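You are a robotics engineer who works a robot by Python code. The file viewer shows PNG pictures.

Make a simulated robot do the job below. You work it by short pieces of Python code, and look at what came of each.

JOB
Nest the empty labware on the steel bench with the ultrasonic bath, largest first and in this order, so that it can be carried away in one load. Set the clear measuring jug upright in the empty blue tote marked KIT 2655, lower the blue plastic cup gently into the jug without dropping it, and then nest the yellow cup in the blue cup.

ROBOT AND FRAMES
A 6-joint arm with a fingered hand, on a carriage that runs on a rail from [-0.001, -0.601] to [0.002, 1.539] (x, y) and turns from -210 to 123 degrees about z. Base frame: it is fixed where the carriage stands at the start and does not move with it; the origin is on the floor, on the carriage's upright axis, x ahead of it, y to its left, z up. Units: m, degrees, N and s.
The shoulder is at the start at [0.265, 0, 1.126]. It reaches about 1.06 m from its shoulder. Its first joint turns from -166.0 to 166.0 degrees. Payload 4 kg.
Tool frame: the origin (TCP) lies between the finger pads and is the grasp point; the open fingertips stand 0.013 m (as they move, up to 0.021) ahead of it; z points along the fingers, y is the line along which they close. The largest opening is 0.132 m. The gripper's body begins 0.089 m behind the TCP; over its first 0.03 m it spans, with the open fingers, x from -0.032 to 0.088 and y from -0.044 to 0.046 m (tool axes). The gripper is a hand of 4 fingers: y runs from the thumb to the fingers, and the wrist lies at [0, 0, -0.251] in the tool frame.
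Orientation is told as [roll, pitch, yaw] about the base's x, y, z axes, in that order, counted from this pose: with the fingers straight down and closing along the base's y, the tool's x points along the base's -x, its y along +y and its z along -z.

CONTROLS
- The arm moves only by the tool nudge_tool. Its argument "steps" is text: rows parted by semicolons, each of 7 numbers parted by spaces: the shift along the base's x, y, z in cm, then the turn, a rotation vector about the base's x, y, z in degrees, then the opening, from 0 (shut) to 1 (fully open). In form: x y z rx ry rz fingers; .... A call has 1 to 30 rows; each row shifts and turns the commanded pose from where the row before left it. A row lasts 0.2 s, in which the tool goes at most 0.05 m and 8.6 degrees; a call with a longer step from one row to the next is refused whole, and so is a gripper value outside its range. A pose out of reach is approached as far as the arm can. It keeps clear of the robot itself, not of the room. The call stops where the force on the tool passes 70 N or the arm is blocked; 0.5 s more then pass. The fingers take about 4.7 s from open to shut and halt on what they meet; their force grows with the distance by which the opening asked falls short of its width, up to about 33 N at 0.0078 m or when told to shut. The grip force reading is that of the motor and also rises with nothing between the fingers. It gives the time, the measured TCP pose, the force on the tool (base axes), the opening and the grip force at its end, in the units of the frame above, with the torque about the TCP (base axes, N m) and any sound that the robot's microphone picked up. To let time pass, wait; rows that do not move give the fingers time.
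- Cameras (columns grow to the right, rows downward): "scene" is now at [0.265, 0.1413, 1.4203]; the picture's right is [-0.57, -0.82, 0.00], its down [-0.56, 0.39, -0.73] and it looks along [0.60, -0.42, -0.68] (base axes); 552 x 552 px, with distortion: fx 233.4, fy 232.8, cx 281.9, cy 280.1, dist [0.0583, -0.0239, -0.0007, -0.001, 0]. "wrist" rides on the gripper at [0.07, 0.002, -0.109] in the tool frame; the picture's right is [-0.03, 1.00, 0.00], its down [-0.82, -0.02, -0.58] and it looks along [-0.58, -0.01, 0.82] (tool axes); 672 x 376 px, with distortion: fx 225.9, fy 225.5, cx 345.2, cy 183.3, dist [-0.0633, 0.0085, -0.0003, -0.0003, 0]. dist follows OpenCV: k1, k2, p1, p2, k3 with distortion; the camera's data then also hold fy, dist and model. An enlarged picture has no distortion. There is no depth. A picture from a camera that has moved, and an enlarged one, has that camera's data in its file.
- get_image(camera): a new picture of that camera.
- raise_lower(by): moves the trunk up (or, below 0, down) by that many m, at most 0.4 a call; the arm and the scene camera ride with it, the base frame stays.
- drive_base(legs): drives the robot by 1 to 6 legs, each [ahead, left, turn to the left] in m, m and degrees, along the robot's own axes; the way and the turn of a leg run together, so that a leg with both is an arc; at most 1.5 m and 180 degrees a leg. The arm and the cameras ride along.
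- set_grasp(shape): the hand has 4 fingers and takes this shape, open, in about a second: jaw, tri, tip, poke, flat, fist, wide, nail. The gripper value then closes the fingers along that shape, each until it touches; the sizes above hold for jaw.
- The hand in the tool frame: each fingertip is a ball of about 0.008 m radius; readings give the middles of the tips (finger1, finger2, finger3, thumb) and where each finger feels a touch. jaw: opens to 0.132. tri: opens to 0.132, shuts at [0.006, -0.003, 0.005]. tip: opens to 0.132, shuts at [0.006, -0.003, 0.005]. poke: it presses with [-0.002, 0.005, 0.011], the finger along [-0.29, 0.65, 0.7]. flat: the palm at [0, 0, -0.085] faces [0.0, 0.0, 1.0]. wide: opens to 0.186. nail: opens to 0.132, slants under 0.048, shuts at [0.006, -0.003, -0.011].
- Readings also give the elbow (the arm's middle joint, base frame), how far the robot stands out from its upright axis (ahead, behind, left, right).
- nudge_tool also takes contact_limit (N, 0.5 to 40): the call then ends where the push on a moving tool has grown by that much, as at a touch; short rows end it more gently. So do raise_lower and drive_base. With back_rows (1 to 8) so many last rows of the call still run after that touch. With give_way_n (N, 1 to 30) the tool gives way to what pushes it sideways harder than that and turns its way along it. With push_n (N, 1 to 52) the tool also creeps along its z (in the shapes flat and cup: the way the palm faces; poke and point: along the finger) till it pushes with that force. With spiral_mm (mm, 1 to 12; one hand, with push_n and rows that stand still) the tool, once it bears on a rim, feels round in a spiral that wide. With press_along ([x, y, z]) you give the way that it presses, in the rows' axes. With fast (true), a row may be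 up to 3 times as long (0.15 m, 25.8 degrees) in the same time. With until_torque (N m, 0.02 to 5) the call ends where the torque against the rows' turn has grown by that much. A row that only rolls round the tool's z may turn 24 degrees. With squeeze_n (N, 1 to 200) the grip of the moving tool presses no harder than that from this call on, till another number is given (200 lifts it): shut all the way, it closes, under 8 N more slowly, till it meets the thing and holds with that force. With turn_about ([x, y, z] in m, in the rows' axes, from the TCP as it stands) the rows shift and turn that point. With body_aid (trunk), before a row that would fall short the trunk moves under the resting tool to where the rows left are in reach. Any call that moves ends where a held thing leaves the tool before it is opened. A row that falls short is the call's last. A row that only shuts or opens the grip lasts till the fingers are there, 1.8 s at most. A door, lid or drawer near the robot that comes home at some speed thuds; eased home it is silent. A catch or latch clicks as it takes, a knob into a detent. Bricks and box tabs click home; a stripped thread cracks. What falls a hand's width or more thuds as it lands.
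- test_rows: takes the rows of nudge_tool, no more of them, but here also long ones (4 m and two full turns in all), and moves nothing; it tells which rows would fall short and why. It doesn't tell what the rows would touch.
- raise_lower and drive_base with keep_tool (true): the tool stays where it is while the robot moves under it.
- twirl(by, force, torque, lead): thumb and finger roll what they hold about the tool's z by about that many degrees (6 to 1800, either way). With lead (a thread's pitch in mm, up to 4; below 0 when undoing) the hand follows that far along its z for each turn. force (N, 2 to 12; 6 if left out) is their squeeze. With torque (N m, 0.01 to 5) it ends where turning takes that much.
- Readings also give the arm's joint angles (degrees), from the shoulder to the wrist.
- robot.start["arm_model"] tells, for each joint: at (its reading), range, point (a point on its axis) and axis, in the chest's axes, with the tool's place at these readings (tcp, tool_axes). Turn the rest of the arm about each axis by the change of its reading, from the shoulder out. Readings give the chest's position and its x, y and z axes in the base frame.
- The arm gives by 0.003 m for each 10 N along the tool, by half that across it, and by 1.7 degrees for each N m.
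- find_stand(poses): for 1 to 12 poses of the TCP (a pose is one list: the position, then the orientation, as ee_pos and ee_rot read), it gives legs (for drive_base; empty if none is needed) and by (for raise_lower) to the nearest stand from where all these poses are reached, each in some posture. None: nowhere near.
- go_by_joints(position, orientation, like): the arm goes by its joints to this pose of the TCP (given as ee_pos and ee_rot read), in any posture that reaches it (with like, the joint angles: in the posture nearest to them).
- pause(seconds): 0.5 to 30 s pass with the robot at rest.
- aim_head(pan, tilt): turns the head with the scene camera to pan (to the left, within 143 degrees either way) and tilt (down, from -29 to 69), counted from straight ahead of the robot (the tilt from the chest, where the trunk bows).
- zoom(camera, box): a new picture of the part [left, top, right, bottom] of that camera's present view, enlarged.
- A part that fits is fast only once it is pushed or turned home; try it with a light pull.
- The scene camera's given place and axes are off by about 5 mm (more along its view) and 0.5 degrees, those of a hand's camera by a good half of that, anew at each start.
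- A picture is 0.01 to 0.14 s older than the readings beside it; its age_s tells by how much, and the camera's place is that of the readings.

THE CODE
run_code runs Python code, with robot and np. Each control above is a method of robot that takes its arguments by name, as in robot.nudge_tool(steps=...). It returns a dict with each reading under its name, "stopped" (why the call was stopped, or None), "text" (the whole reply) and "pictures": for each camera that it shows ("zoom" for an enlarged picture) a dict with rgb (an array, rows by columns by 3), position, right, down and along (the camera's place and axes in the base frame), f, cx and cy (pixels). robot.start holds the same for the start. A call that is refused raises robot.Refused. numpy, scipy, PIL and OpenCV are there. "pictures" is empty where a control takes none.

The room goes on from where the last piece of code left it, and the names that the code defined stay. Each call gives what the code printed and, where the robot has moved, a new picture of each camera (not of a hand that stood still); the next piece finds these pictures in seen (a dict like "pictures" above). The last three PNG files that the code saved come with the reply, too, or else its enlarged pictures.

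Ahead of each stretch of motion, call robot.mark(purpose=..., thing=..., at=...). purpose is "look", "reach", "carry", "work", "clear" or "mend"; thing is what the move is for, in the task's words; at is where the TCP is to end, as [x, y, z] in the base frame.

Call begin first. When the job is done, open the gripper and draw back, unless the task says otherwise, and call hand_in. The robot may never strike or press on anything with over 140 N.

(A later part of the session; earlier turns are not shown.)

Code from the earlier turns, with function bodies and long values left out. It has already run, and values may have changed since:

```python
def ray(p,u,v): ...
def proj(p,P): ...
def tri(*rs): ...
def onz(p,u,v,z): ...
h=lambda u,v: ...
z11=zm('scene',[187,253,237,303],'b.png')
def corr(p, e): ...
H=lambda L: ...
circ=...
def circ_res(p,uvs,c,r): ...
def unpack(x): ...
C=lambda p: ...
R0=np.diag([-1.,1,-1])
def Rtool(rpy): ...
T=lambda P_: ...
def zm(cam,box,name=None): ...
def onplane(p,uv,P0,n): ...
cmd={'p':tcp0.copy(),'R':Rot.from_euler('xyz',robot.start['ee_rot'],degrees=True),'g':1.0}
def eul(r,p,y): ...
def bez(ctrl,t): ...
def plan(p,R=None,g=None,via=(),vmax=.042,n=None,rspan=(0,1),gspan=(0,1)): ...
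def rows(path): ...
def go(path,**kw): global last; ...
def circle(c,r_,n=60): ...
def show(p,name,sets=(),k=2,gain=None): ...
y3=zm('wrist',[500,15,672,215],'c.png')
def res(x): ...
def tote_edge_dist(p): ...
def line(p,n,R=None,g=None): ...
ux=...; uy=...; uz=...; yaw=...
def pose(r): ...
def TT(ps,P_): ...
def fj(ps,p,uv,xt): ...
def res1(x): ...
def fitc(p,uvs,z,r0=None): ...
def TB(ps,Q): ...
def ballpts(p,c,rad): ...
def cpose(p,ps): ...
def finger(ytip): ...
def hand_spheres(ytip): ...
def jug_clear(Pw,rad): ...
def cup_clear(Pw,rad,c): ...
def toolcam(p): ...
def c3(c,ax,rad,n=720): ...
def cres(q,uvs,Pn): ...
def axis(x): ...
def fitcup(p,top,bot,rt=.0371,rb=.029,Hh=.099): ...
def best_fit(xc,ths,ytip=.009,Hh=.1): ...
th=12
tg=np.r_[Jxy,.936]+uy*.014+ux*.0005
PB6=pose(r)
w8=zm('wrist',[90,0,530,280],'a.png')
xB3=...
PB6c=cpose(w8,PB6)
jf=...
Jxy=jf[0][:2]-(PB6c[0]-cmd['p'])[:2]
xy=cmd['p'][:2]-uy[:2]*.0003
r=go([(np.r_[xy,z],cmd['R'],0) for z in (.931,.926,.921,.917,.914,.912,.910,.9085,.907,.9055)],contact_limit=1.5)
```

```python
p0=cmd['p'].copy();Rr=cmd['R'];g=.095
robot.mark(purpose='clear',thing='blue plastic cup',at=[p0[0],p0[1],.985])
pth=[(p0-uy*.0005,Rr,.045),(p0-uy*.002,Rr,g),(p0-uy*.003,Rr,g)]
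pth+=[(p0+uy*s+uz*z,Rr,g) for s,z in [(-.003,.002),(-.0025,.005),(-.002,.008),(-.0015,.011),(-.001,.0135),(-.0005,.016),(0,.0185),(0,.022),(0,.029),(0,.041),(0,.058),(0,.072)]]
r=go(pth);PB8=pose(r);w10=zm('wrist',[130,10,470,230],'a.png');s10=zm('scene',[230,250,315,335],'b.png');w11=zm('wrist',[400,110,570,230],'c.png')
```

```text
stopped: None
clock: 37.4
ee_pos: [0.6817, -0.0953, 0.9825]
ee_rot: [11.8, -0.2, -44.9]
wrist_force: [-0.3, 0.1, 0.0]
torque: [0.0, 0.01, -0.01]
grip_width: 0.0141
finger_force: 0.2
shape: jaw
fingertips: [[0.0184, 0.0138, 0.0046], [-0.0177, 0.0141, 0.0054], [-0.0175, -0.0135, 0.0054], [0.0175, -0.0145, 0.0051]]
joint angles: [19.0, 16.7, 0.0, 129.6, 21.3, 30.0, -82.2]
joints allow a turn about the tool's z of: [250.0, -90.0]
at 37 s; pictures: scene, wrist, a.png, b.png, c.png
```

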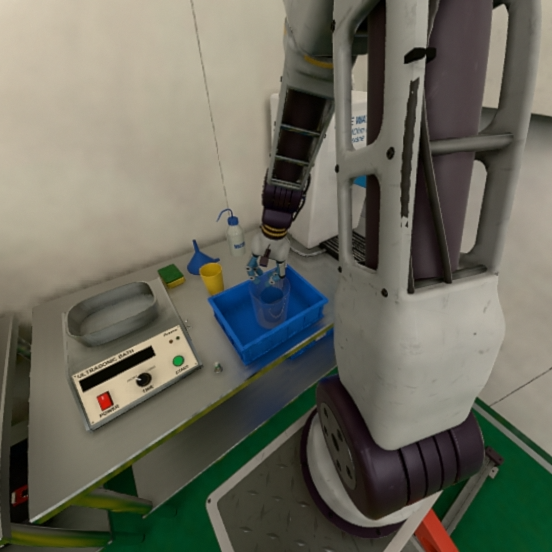

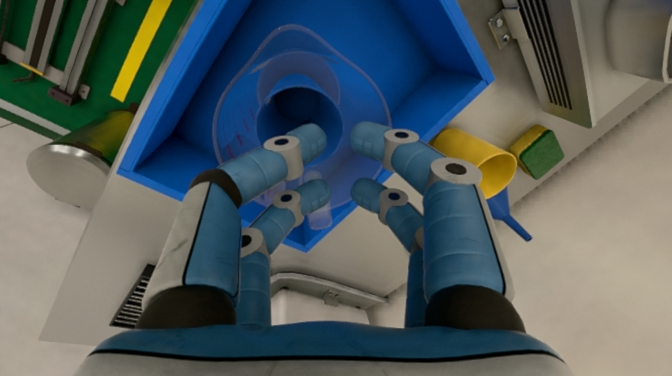

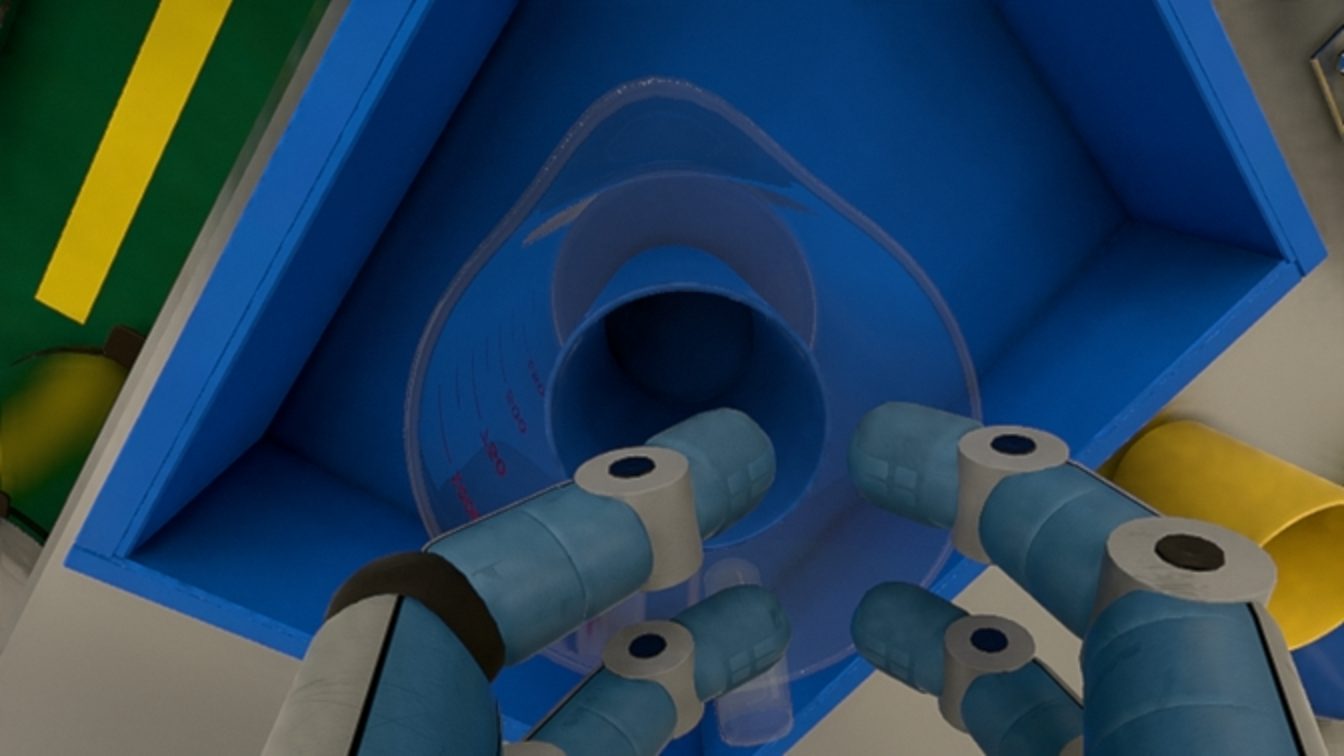

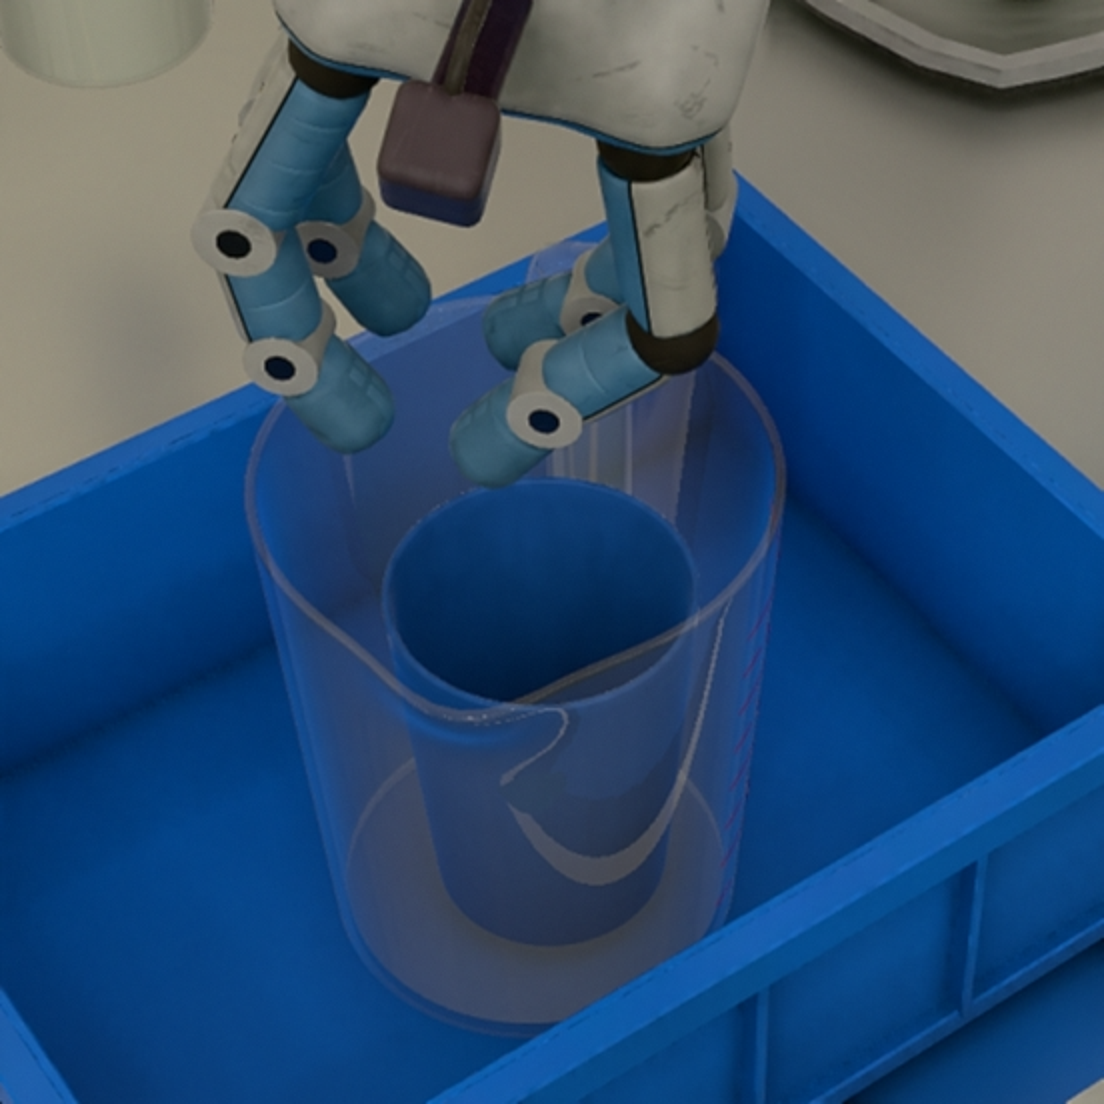

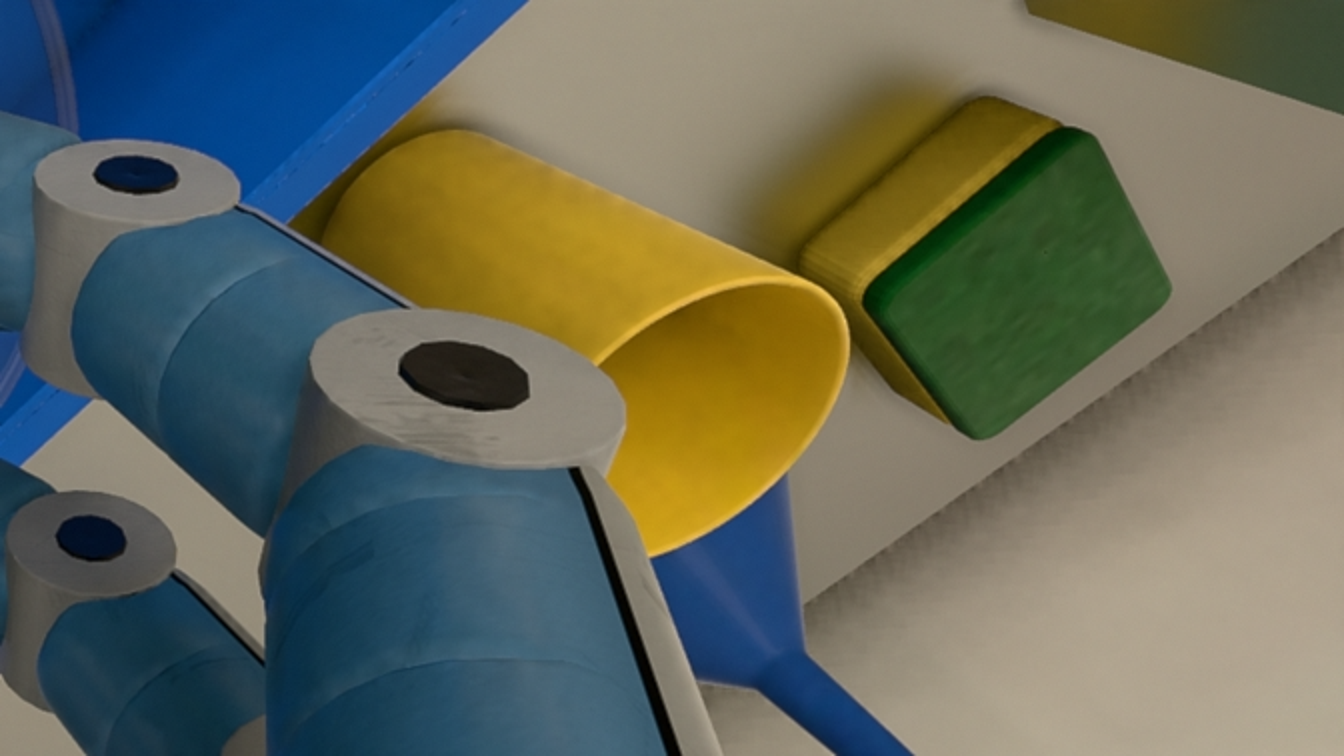

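```python
PB8c=cpose(w10,PB8);print(PB8c[0],cmd['p'])
bt=H([(545,405),(555,357),(595,312),(680,283),(750,297),(805,345),(830,425),(812,490),(770,530),(720,547)])
for z in (.904,.906,.908):print('blue',z,fitc(w10,bt,z))
print('jug',fitc(w10,H([(403,435),(413,365),(440,305),(412,500),(982,410),(970,350),(940,290),(570,668),(820,671),(930,588)]),.948))
print('jugfloor',fitc(w10,H([(551,285),(562,235),(815,305),(803,250),(560,335)]),.8065))
print('scene blue',fitc(s10,H([(382,595),(400,540),(460,493),(540,477),(620,489),(680,533),(698,585),(640,683),(550,710),(400,655)]),.905))
print('scene jug',fitc(s10,H([(244,490),(258,435),(258,555),(786,475),(770,410),(730,362),(765,555)]),.948))
yt=H([(610,345),(670,302),(730,281),(780,276),(830,293),(851,345),(830,415),(780,480),(720,527),(660,554)])
for z in (.897,.899,.901):print('yellow',z,fitc(w11,yt,z))
print('yellow scene',fitc(z11,circ['Ytop'][0][1],.899),fitc(y3,circ['Ytop'][2][1],.899))
```

```text
[ 0.6833 -0.0953  0.9814] [ 0.6828 -0.0969  0.9829]
blue 0.904 (array([ 0.6713, -0.1125,  0.0372]), np.float64(0.0005888023048076368))
blue 0.906 (array([ 0.6708, -0.1119,  0.0368]), np.float64(0.0005824493543334086))
blue 0.908 (array([ 0.6702, -0.1113,  0.0364]), np.float64(0.0005760964038436581))
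jug (array([ 0.6712, -0.1066,  0.0598]), np.float64(0.0006110182568336842))
jugfloor (array([ 0.6681, -0.1045,  0.0476]), np.float64(0.0001540470509960104))
scene blue (array([ 0.6727, -0.1135,  0.037 ]), np.float64(0.0003609232198559936))
scene jug (array([ 0.6709, -0.1074,  0.0599]), np.float64(0.00028734443631463213))
yellow 0.897 (array([ 0.8977, -0.0138,  0.037 ]), np.float64(0.0004738144491548829))
yellow 0.899 (array([ 0.8948, -0.0142,  0.0366]), np.float64(0.0004688882067161587))
yellow 0.901 (array([ 0.8919, -0.0147,  0.0362]), np.float64(0.0004639619641700343))
yellow scene (array([ 0.8963, -0.0139,  0.0368]), np.float64(0.0004124911286844321)) (array([ 0.8984, -0.0153,  0.0368]), np.float64(0.0004180219128559412))
at 37 s; pictures: none, as the robot has not moved
```

```python
Yc=np.array([.8962,-.0145,.8985])
hv=Yc+uy*.0298+uz*.04
p0=cmd['p'].copy()
pth=plan(hv,eul(0,0,yaw),.16,via=[p0+[.03,.01,.03],hv+uz*.07],vmax=.036,rspan=(0,.85),gspan=(0,.5))
t=robot.test_rows(steps=rows(pth))['text'];print(t)
if t.startswith('every'):
    robot.mark(purpose='reach',thing='yellow cup',at=(hv-uz*.043).tolist())
    r=go(pth);PY=pose(r);v1=zm('wrist',[130,30,470,230],'a.png');v2=zm('wrist',[40,0,300,170],'b.png')
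```

```text
every row is in reach
fingertips at the last pose, as now bent (base frame): [[0.915, 0.031, 0.934], [0.94, 0.005, 0.934], [0.921, -0.014, 0.934], [0.895, 0.011, 0.934]]
stopped: None
clock: 40.1
ee_pos: [0.9166, 0.0079, 0.9399]
ee_rot: [0.2, 0.2, -45.1]
wrist_force: [0.3, 0.1, -0.9]
torque: [0.03, -0.04, 0.0]
grip_width: 0.0227
finger_force: 0.1
shape: jaw
fingertips: [[0.0184, 0.0193, 0.0054], [-0.0181, 0.018, 0.0049], [-0.0181, -0.0191, 0.005], [0.018, -0.0181, 0.0051]]
joint angles: [-0.5, 45.9, 0.0, 82.4, 0.4, 51.9, -44.7]
joints allow a turn about the tool's z of: [210.0, -120.0]
at 40 s; pictures: scene, wrist, a.png, b.png
```

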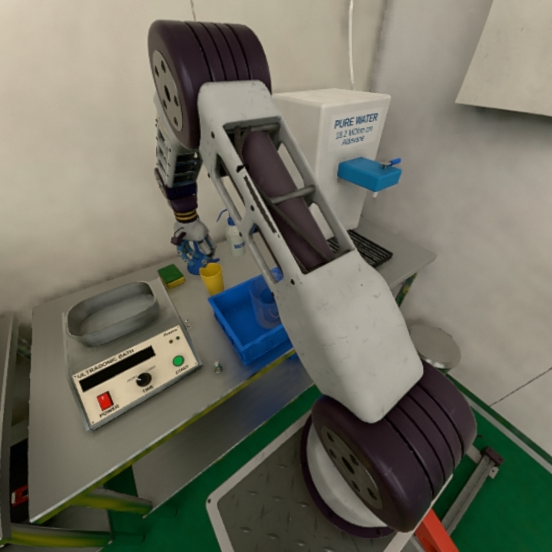

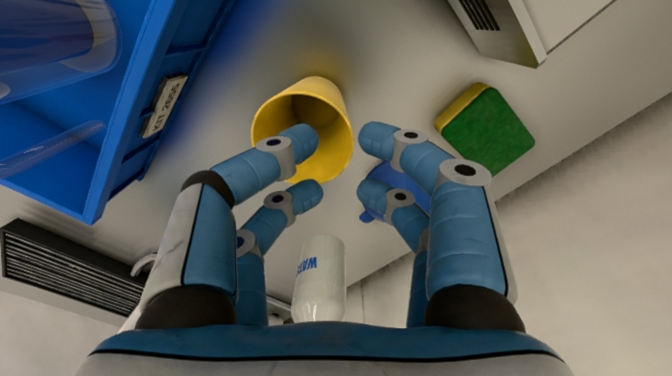

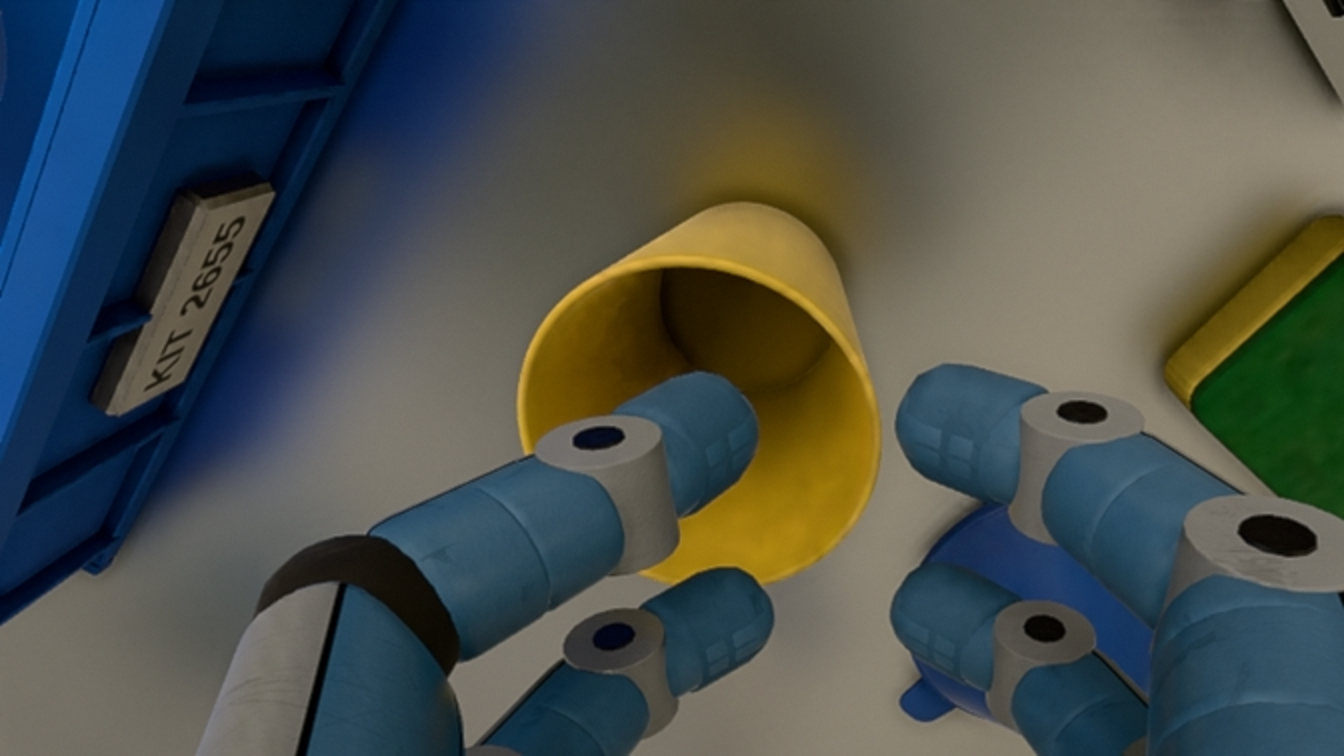

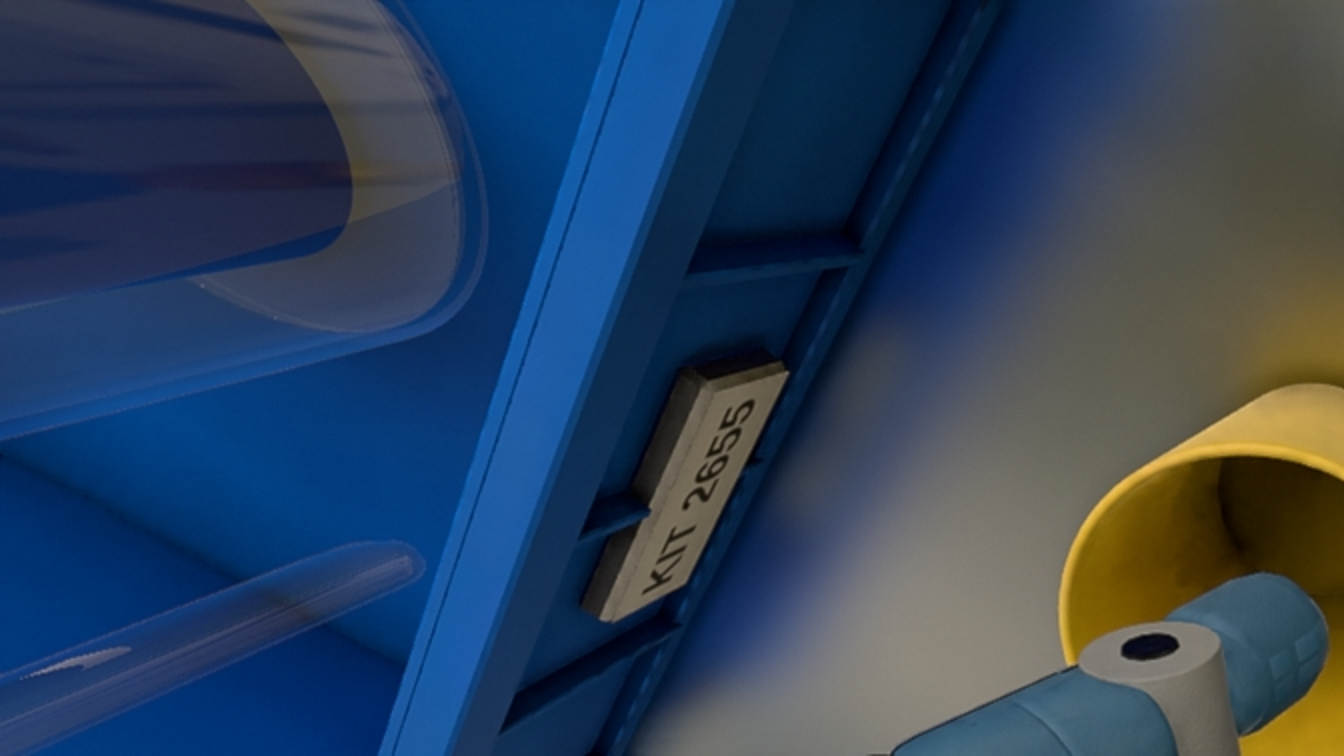

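```python
yt=H([(516,405),(525,355),(560,300),(620,264),(680,254),(740,264),(800,294),(850,342),(881,435),(868,505),(830,555),(790,578),(660,582)]);yb=H([(715,206),(745,201),(780,209),(810,232),(828,256)])
xY=fitcup(v1,yt,yb)
PYc=cpose(v1,PY);print(PYc[0],cmd['p'],TB(PYc,xY[:3]))
f=fitc(v1,yt,.899);print(f)
Yc=np.r_[f[0][:2],.899]-(PYc[0]-cmd['p'])
gY=Yc+uy*.0298-uz*.0035;print(gY)
if np.linalg.norm((gY-cmd['p'])[:2])<.008:
    robot.mark(purpose='reach',thing='yellow cup',at=gY.tolist())
    r=go(plan(gY,via=[gY+uz*.025],n=5));PY2=pose(r);v3=zm('wrist',[130,20,500,250],'a.png')
```

```text
rim centre (tool) [-0.0003 -0.0284  0.0389] tilt [0.6855 0.1593] res 0.8229526381697327
[0.9174 0.0073 0.9383] [0.9173 0.0066 0.9385] [[ 0.8975 -0.0128  0.8992]]
(array([ 0.8974, -0.0131,  0.0371]), np.float64(0.0002942220521850586))
[0.9183 0.0073 0.8957]
stopped: None
clock: 41.6
ee_pos: [0.9168, 0.0082, 0.8976]
ee_rot: [0.2, 0.2, -45.1]
wrist_force: [0.3, 0.0, 0.5]
torque: [0.02, 0.0, -0.03]
grip_width: 0.0227
finger_force: 0.1
shape: jaw
fingertips: [[0.0184, 0.0193, 0.0054], [-0.0181, 0.018, 0.0049], [-0.0181, -0.0191, 0.005], [0.018, -0.0181, 0.0051]]
joint angles: [-0.6, 49.5, 0.0, 82.7, 0.5, 48.0, -44.7]
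joints allow a turn about the tool's z of: [210.0, -120.0]
at 42 s; pictures: scene, wrist, a.png
```

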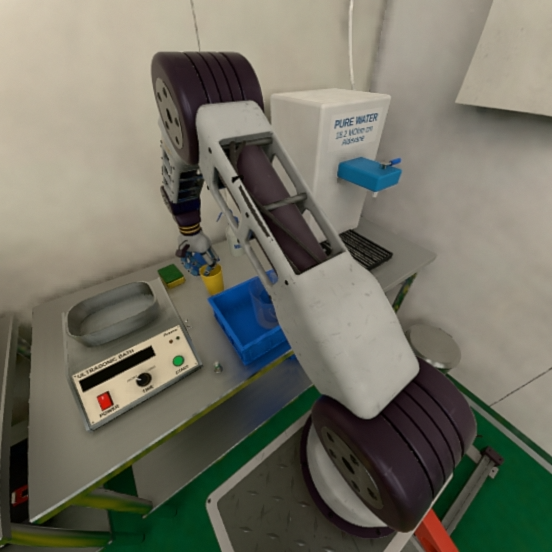

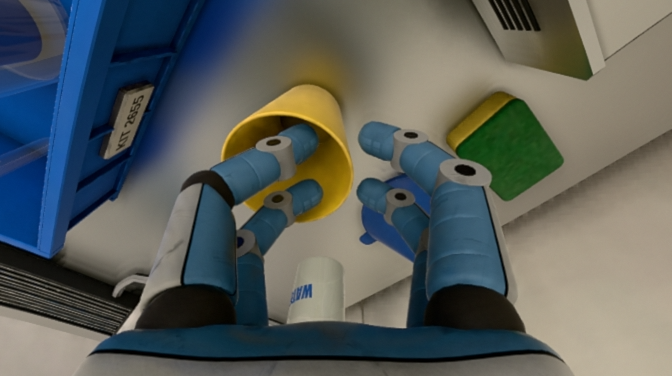

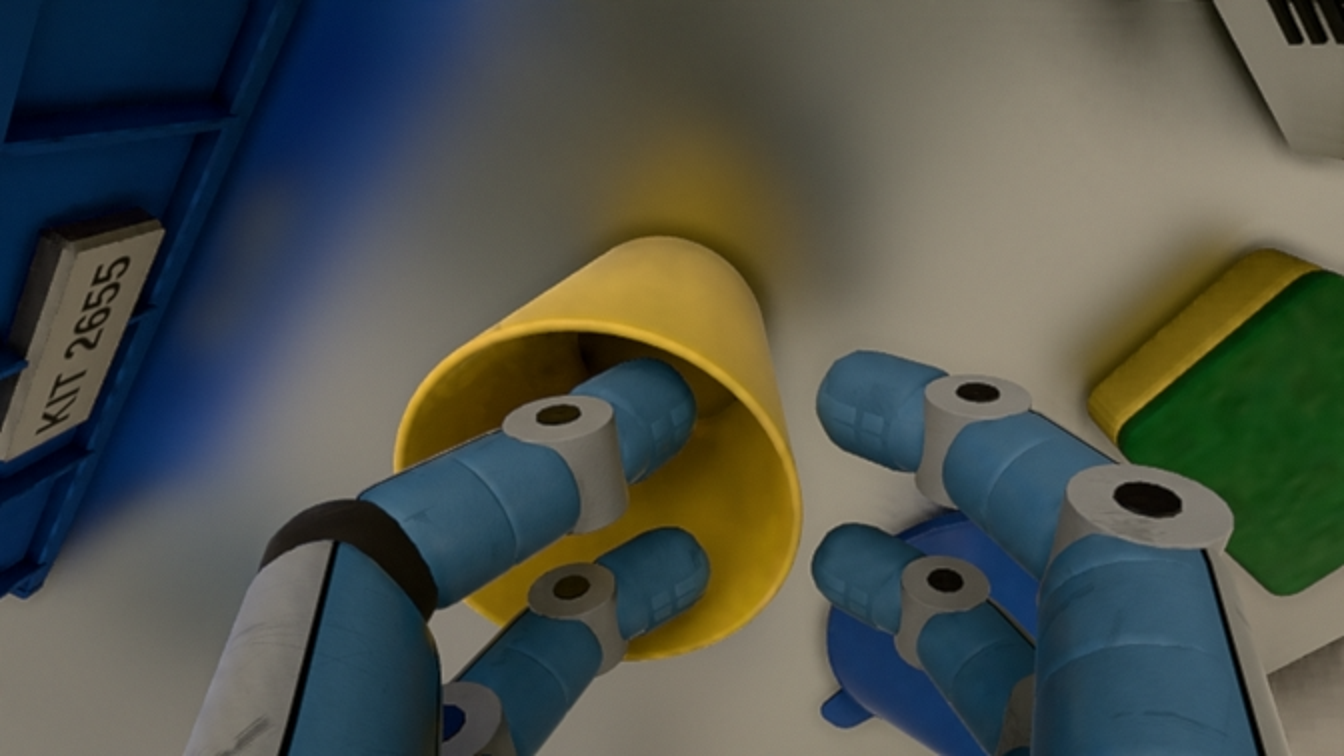

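```python
xY=fitcup(v3,H([(393,460),(405,405),(445,358),(505,328),(570,318),(640,327),(710,357),(765,408),(803,510),(792,565),(755,617),(690,652),(640,660),(480,616)]),H([(628,243),(660,236),(698,244),(732,268),(752,297)]))
if -.008<xY[2]<-.002:
    r=go([(cmd['p'],cmd['R'],0)]*2,squeeze_n=13)
    if r['finger_force']>10 and all(t_ is not None and len(t_)==3 for t_ in r['touch']):
        yaw=-15;uy=np.array([-np.sin(np.radians(yaw)),np.cos(np.radians(yaw)),0]);ux=np.array([np.cos(np.radians(yaw)),np.sin(np.radians(yaw)),0])
        Bxy=np.array([.6708,-.1135])
        hv=np.r_[Bxy,1.016]+uy*.0295;p0=cmd['p'].copy()
        pth=plan(hv,eul(0,0,yaw),0,via=[p0+uz*.13,p0+[-.02,0,.22],hv+[0,0,.085],hv+uz*.06],rspan=(.15,.8),vmax=.033)
        ok=True
        for a,b,_ in pth:
            c_=a+(b.as_matrix()@R0)@np.array([0,-.0295,.096]);d=np.linalg.norm(c_[:2]-Jxy);print(c_,round(d,3))
            if .022<d<.11 and c_[2]<.958: ok=False
            if c_[0]<.835 and c_[2]<.905: ok=False
        if ok:
            robot.mark(purpose='carry',thing='yellow cup',at=(np.r_[Bxy,.928]+uy*.02).tolist())
            r=go(pth);PY3=pose(r);v4=zm('wrist',[130,20,500,250],'a.png');s11=zm('scene',[220,225,325,335],'b.png')
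```

```text
rim centre (tool) [ 0.0004 -0.03   -0.0035] tilt [ 0.7902 -0.0309] res 0.8849139247269036
stopped: None
clock: 43.3
ee_pos: [0.9168, 0.0082, 0.8972]
ee_rot: [0.1, 0.2, -45.1]
wrist_force: [-0.7, 0.5, 0.6]
mean force: [-0.03, -0.04, 0.06]
torque: [-0.03, 0.03, 0.0]
grip_width: 0.0043
finger_force: 13.1
shape: jaw
fingertips: [[0.0185, 0.0064, 0.0049], [-0.0179, 0.0073, 0.0043], [-0.0187, -0.0088, 0.0043], [0.0181, -0.0082, 0.0037]]
touch: [[0.0158, 0.0032, 0.0039], [-0.0163, 0.0023, 0.0033], [-0.0235, -0.0052, 0.006], [0.0212, -0.0033, 0.0048]]
joint angles: [-0.6, 49.5, 0.0, 82.6, 0.4, 48.0, -44.6]
joints allow a turn about the tool's z of: [210.0, -120.0]
[ 0.8975 -0.0135  0.8032] 0.244
[ 0.8974 -0.0135  0.8135] 0.244
[ 0.8968 -0.0136  0.8307] 0.243
[ 0.8947 -0.0141  0.8547] 0.241
[ 0.8896 -0.0168  0.8851] 0.236
[ 0.8798 -0.0216  0.9137] 0.225
[ 0.864  -0.0287  0.9386] 0.207
[ 0.8432 -0.0379  0.9584] 0.185
[ 0.819  -0.0486  0.9727] 0.158
[ 0.7931 -0.0601  0.982 ] 0.13
[ 0.7662 -0.0721  0.9868] 0.1
[ 0.7391 -0.0842  0.9873] 0.071
[ 0.7125 -0.0962  0.9827] 0.042
[ 0.6867 -0.1069  0.9699] 0.015
[ 0.6738 -0.1123  0.9507] 0.006
[ 0.671  -0.1134  0.9338] 0.007
[ 0.6708 -0.1135  0.9234] 0.007
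[ 0.6708 -0.1135  0.92  ] 0.007
stopped: None
clock: 47.3
ee_pos: [0.6808, -0.0838, 1.0167]
ee_rot: [0.1, 0.3, -15.3]
wrist_force: [-0.4, 0.7, -0.8]
torque: [0.0, -0.02, 0.01]
grip_width: 0.0038
finger_force: 13.5
shape: jaw
fingertips: [[0.0185, 0.0064, 0.0049], [-0.0179, 0.0073, 0.0043], [-0.0187, -0.0088, 0.0043], [0.0181, -0.0082, 0.0037]]
touch: [[0.0161, 0.003, 0.0036], [-0.0163, 0.0019, 0.0031], [-0.0223, -0.0062, 0.0044], [0.0212, -0.003, 0.0042]]
joint angles: [11.6, 14.8, 0.0, 124.0, 0.4, 41.4, -86.5]
joints allow a turn about the tool's z of: [260.0, -80.0]
at 47 s; pictures: scene, wrist, a.png, b.png
```

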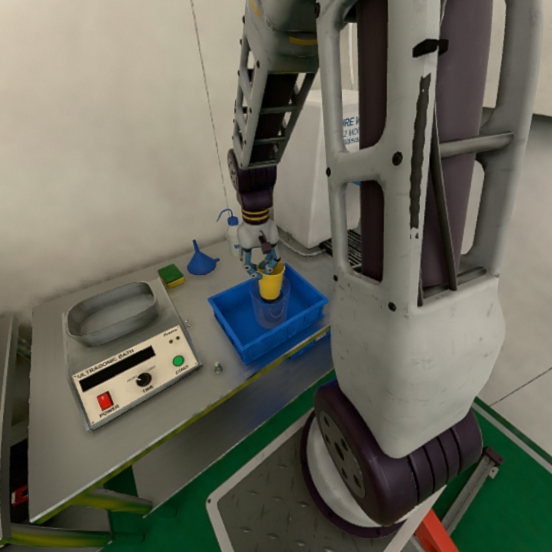

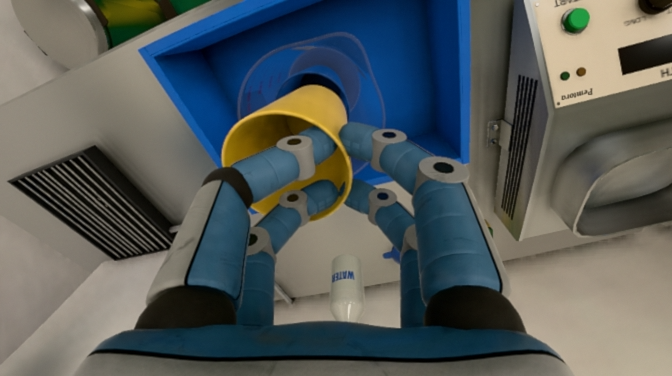

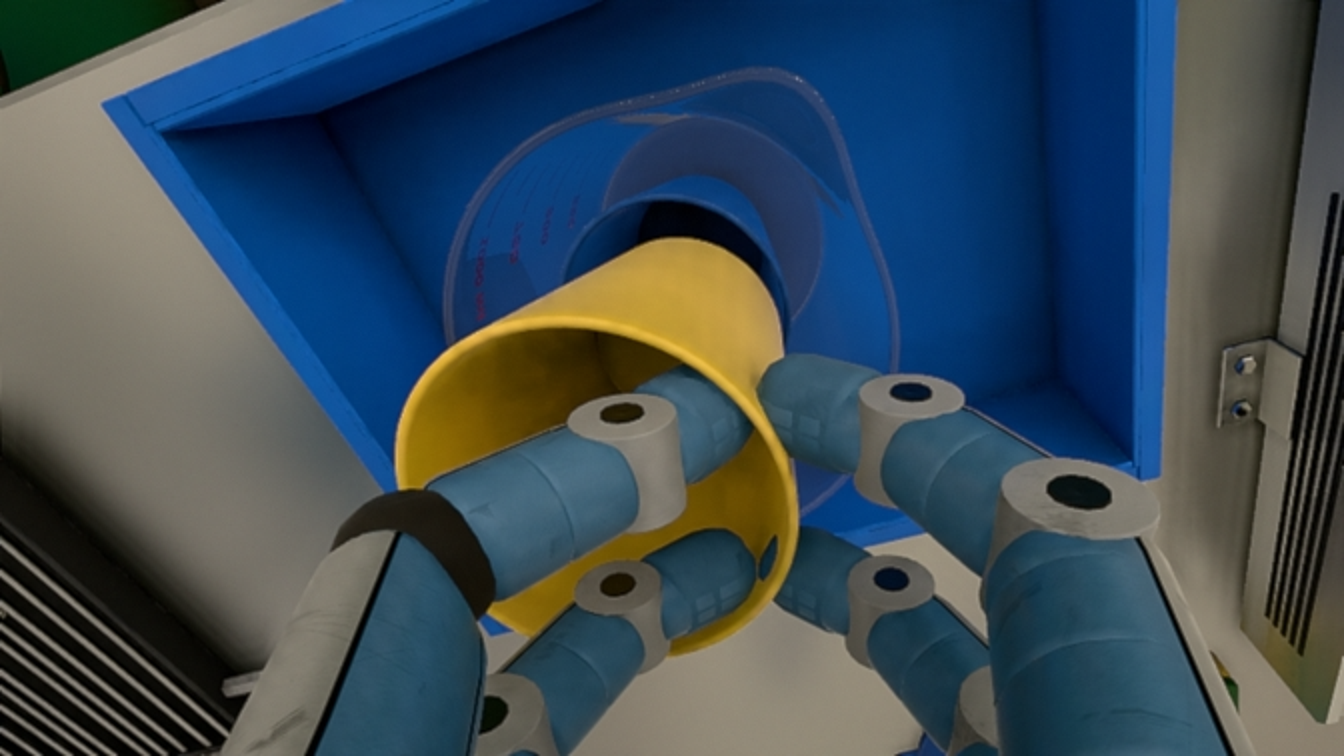

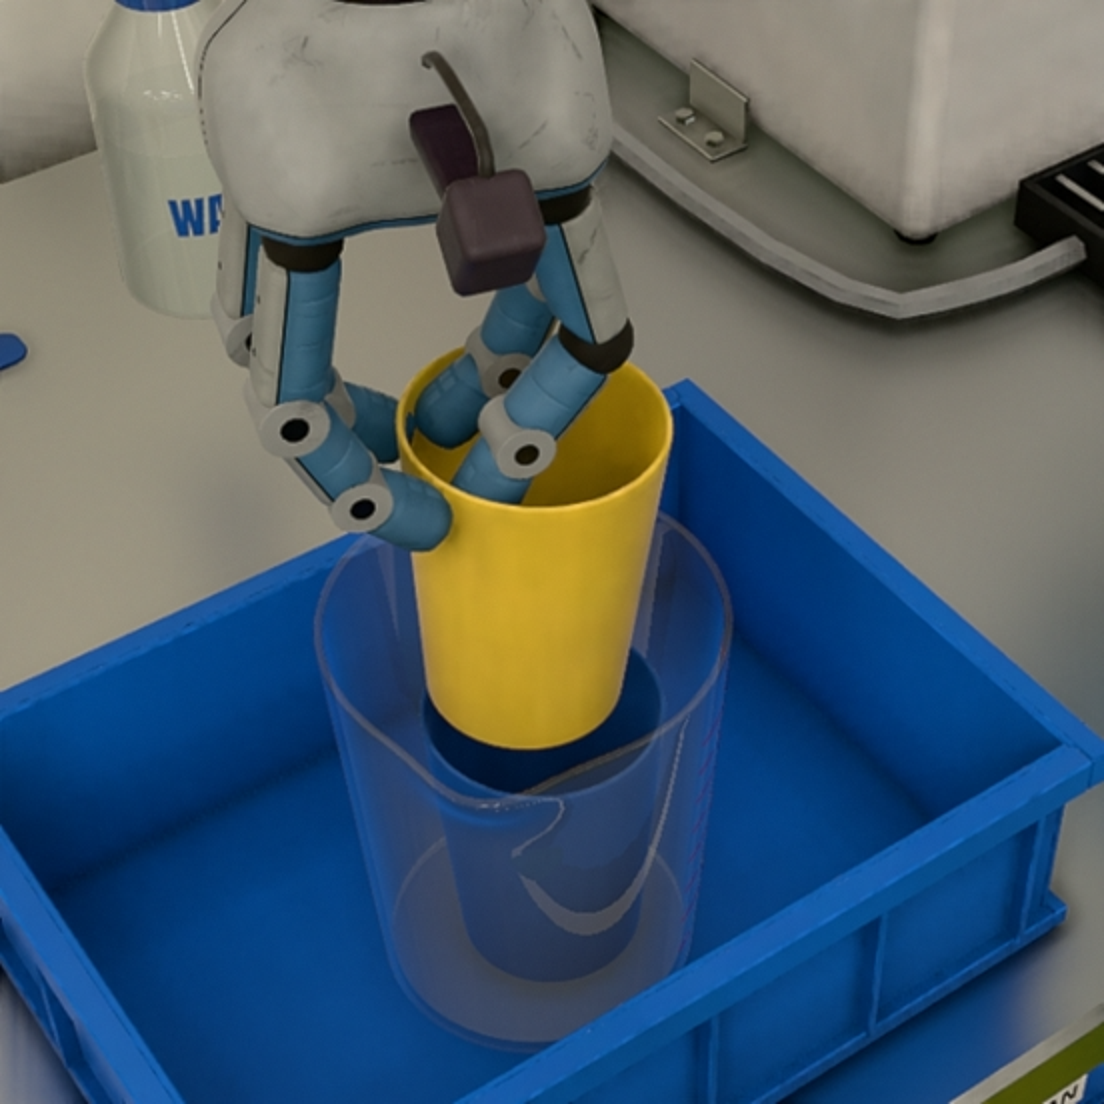

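```python
xY2=fitcup(v4,H([(394,462),(405,402),(443,355),(503,324),(565,315),(635,325),(705,357),(760,407),(799,510),(790,562),(755,614),(690,651),(480,612)]),H([(650,241),(680,237),(715,246),(748,268),(772,300)]))
PY3c=cpose(v4,PY3);off=PY3c[0]-cmd['p'];print('off',off)
print('yellow bottom',TB(PY3c,xY2[:3]+axis(xY2)*.099),'rim',TB(PY3c,xY2[:3]))
bf=fitc(v4,H([(561,272),(580,230),(620,203),(665,194),(715,203),(760,235),(787,285),(791,320)]),.9045);print('blue',bf)
jf=fitc(v4,H([(443,310),(450,245),(478,185),(530,135),(901,350),(830,497)]),.948);print('jug',jf)
show(s11,'b.png',[TB(PY3c,c3(xY2[:3],axis(xY2),.0371,60)),TB(PY3c,c3(xY2[:3]+axis(xY2)*.099,axis(xY2),.029,60)),circle([*jf[0][:2],.948],.06),circle([*bf[0][:2],.9045],.0371)])
```

```text
rim centre (tool) [ 0.0007 -0.0307 -0.0031] tilt [-2.4865 -0.394 ] res 1.603780471174077
off [0.0018 0.0005 0.0001]
yellow bottom [[ 0.6728 -0.1097  0.9203]] rim [[ 0.6715 -0.114   1.0192]]
blue (array([ 0.6715, -0.1135,  0.0376]), np.float64(0.00045529841516764313))
jug (array([ 0.671 , -0.1077,  0.0604]), np.float64(0.0001487682816808597))
at 47 s; pictures: b.png
```

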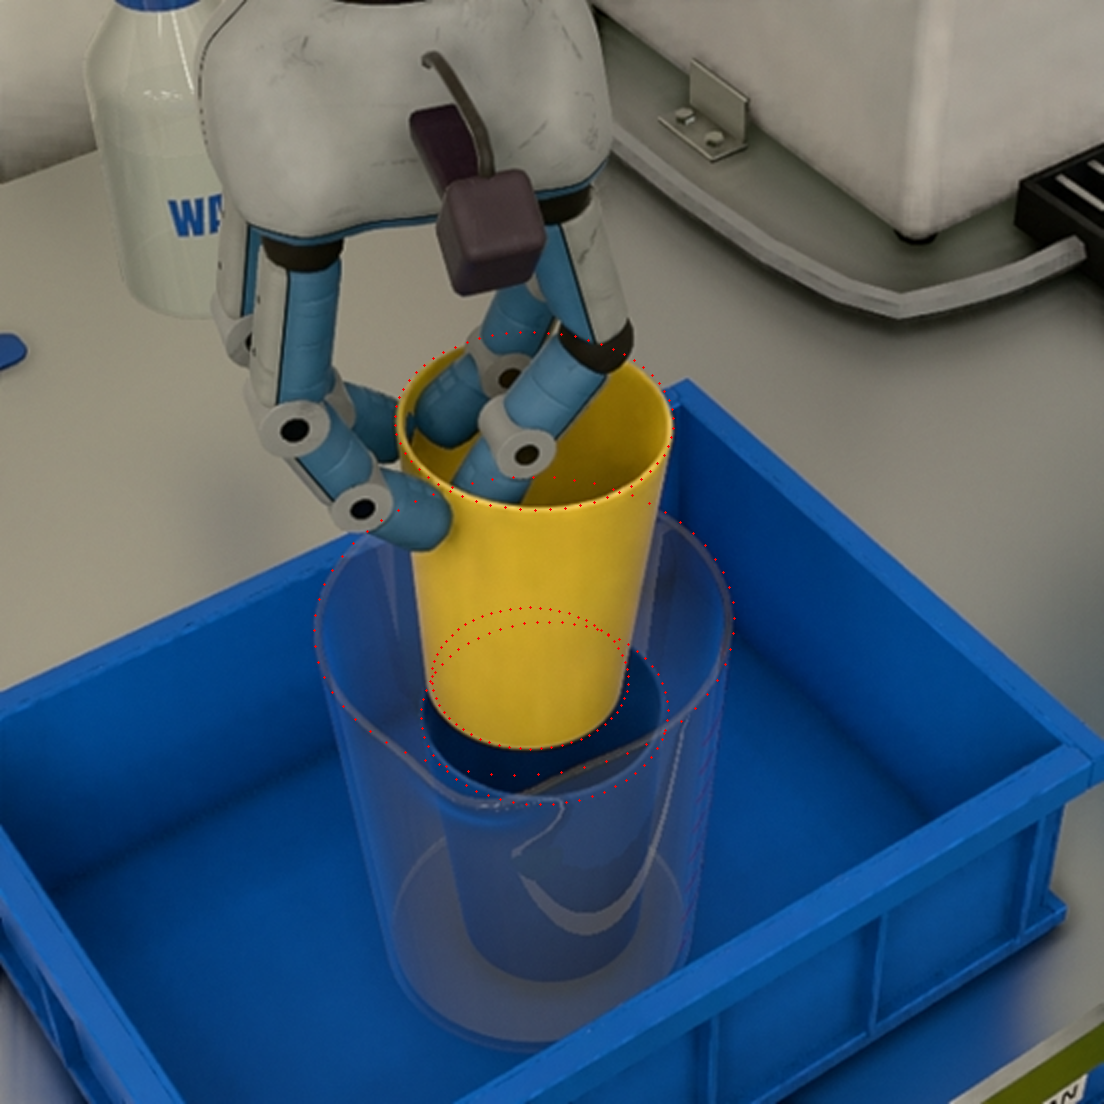

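```python
Jxy=jf[0][:2]-off[:2];Bxy=bf[0][:2]-off[:2];print((Bxy-Jxy)@uy[:2],(Bxy-Jxy)@ux[:2],(cmd['p'][:2]-Jxy)@uy[:2],(cmd['p'][:2]-Jxy)@ux[:2])
cT=np.r_[c3(xY2[:3],axis(xY2),.0371,60),c3(xY2[:3]+axis(xY2)*.099,axis(xY2),.029,60)];S=hand_spheres(.0085)
def wp(z,s,t_,x=.002): return (np.r_[Jxy,z]+uy*s+ux*x,eul(t_,0,yaw),0)
L1=[(1.013,.0225,0,.0025),(1.006,.021,0,.0022),(.995,.021,0),(.982,.0205,.5),(.969,.019,1.5),(.958,.017,3),(.950,.015,4.3,.0015),(.945,.0142,5,.001)]
L2=[(z,.0138,5,.001) for z in(.941,.937,.934,.931,.929,.927,.925,.923,.921)]
for w_ in L1+L2:
    p,R_,_=wp(*w_);Rm=R_.as_matrix()@R0;cw=cT@Rm.T+p
    top,bot=cw[:60].mean(0),cw[60:].mean(0);k=np.clip((.905-bot[2])/(top[2]-bot[2]),0,1);m=bot+(top-bot)*k
    print(w_[:3],'fing %.4f rim %.4f'%(jug_clear(S[:,:3]@Rm.T+p,S[:,3]).min(),jug_clear(cw[:60],0).min()),'bot off %.4f, at blue rim off %.4f play %.4f'%((bot[:2]-Bxy)@uy[:2],(m[:2]-Bxy)@uy[:2],.0351-.029-.0081*k))
print(robot.test_rows(steps=rows([wp(*w_) for w_ in L1+L2]))['text'])
```

```text
-0.005445728915908438 0.0019443734352724022 0.024771251590394935 0.0029399961159133165
(1.013, 0.0225, 0) fing 0.0543 rim 0.0669 bot off 0.0015, at blue rim off 0.0015 play 0.0061
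(1.006, 0.021, 0) fing 0.0484 rim 0.0597 bot off -0.0000, at blue rim off -0.0000 play 0.0061
(0.995, 0.021, 0) fing 0.0386 rim 0.0490 bot off -0.0000, at blue rim off -0.0003 play 0.0056
(0.982, 0.0205, 0.5) fing 0.0280 rim 0.0358 bot off 0.0003, at blue rim off -0.0007 play 0.0045
(0.969, 0.019, 1.5) fing 0.0199 rim 0.0221 bot off 0.0005, at blue rim off -0.0018 play 0.0034
(0.958, 0.017, 3) fing 0.0141 rim 0.0104 bot off 0.0010, at blue rim off -0.0032 play 0.0025
(0.95, 0.015, 4.3) fing 0.0103 rim 0.0051 bot off 0.0012, at blue rim off -0.0050 play 0.0018
(0.945, 0.0142, 5) fing 0.0085 rim 0.0040 bot off 0.0016, at blue rim off -0.0059 play 0.0013
(0.941, 0.0138, 5) fing 0.0074 rim 0.0033 bot off 0.0012, at blue rim off -0.0069 play 0.0010
(0.937, 0.0138, 5) fing 0.0062 rim 0.0030 bot off 0.0012, at blue rim off -0.0074 play 0.0007
(0.934, 0.0138, 5) fing 0.0053 rim 0.0028 bot off 0.0012, at blue rim off -0.0078 play 0.0004
(0.931, 0.0138, 5) fing 0.0045 rim 0.0026 bot off 0.0012, at blue rim off -0.0082 play 0.0002
(0.929, 0.0138, 5) fing 0.0038 rim 0.0025 bot off 0.0012, at blue rim off -0.0084 play 0.0000
(0.927, 0.0138, 5) fing 0.0033 rim 0.0023 bot off 0.0012, at blue rim off -0.0087 play -0.0001
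(0.925, 0.0138, 5) fing 0.0026 rim 0.0022 bot off 0.0012, at blue rim off -0.0090 play -0.0003
(0.923, 0.0138, 5) fing 0.0020 rim 0.0020 bot off 0.0012, at blue rim off -0.0092 play -0.0005
(0.921, 0.0138, 5) fing 0.0014 rim 0.0019 bot off 0.0012, at blue rim off -0.0095 play -0.0006
every row is in reach
fingertips at the last pose, as now bent (base frame): [[0.658, -0.082, 0.918], [0.693, -0.091, 0.918], [0.689, -0.107, 0.917], [0.654, -0.096, 0.917]]
at 47 s; pictures: scene, wrist
```

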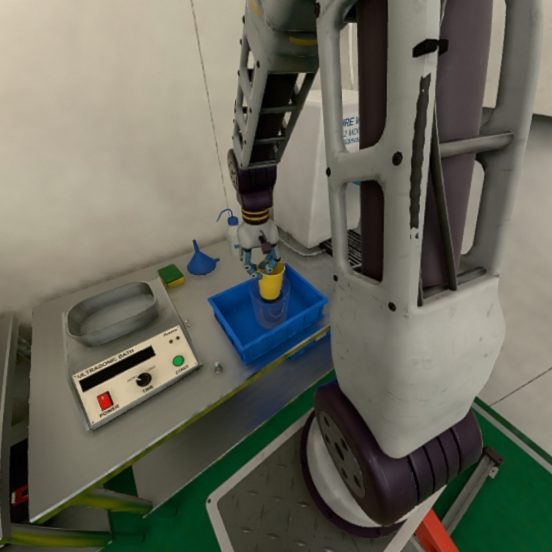

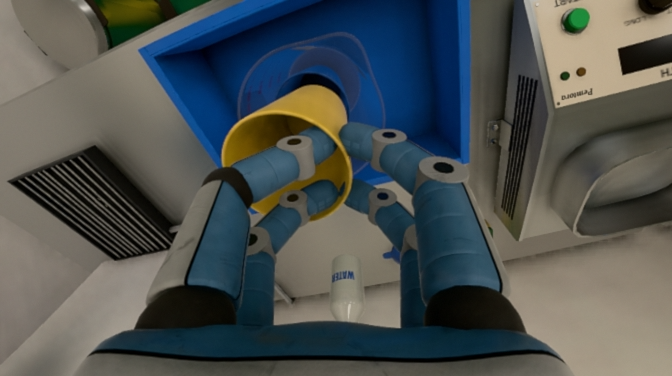

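```python
L1=[(1.013,.0225,0,.0025),(1.006,.021,0,.0022),(.995,.021,0),(.982,.0205,.3),(.969,.0195,1),(.958,.018,1.8),(.950,.0165,2.4,.0015),(.944,.015,3,.001)]
L2=[(z,.0138,3.3,.001) for z in(.939,.935,.932,.929,.927,.925,.923,.921)]
robot.mark(purpose='carry',thing='yellow cup',at=wp(.926,.0138,3.3,.001)[0].tolist())
r=go([wp(*w_) for w_ in L1+L2],contact_limit=1.8)
PY4=pose(r);v5=zm('wrist',[90,0,530,280],'a.png');s12=zm('scene',[230,250,315,335],'b.png')
```

```text
stopped: stopped in row 9: the force on the tool changed by as much as was asked; the commanded pose now lies on the row's line, as far along as the tool got
clock: 50.9
ee_pos: [0.6747, -0.0916, 0.9506]
ee_rot: [2.8, 0.0, -15.3]
wrist_force: [-0.3, 0.1, -0.8]
torque: [-0.02, 0.05, 0.01]
grip_width: 0.0042
finger_force: 13.2
shape: jaw
fingertips: [[0.0181, 0.0084, 0.004], [-0.0172, 0.0083, 0.0042], [-0.0187, -0.0088, 0.0043], [0.0178, -0.0071, 0.0046]]
touch: [[0.016, 0.0031, 0.0042], [-0.0155, 0.003, 0.0046], [-0.0227, -0.0046, 0.0052], [0.0209, -0.0031, 0.0033]]
joint angles: [14.3, 21.6, 0.0, 127.7, 5.6, 30.8, -93.7]
joints allow a turn about the tool's z of: [260.0, -70.0]
stopped in row 9: the force on the tool changed by as much as was asked; the commanded pose now lies on the row's line, as far along as the tool got
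at 51 s; pictures: scene, wrist, a.png, b.png
```

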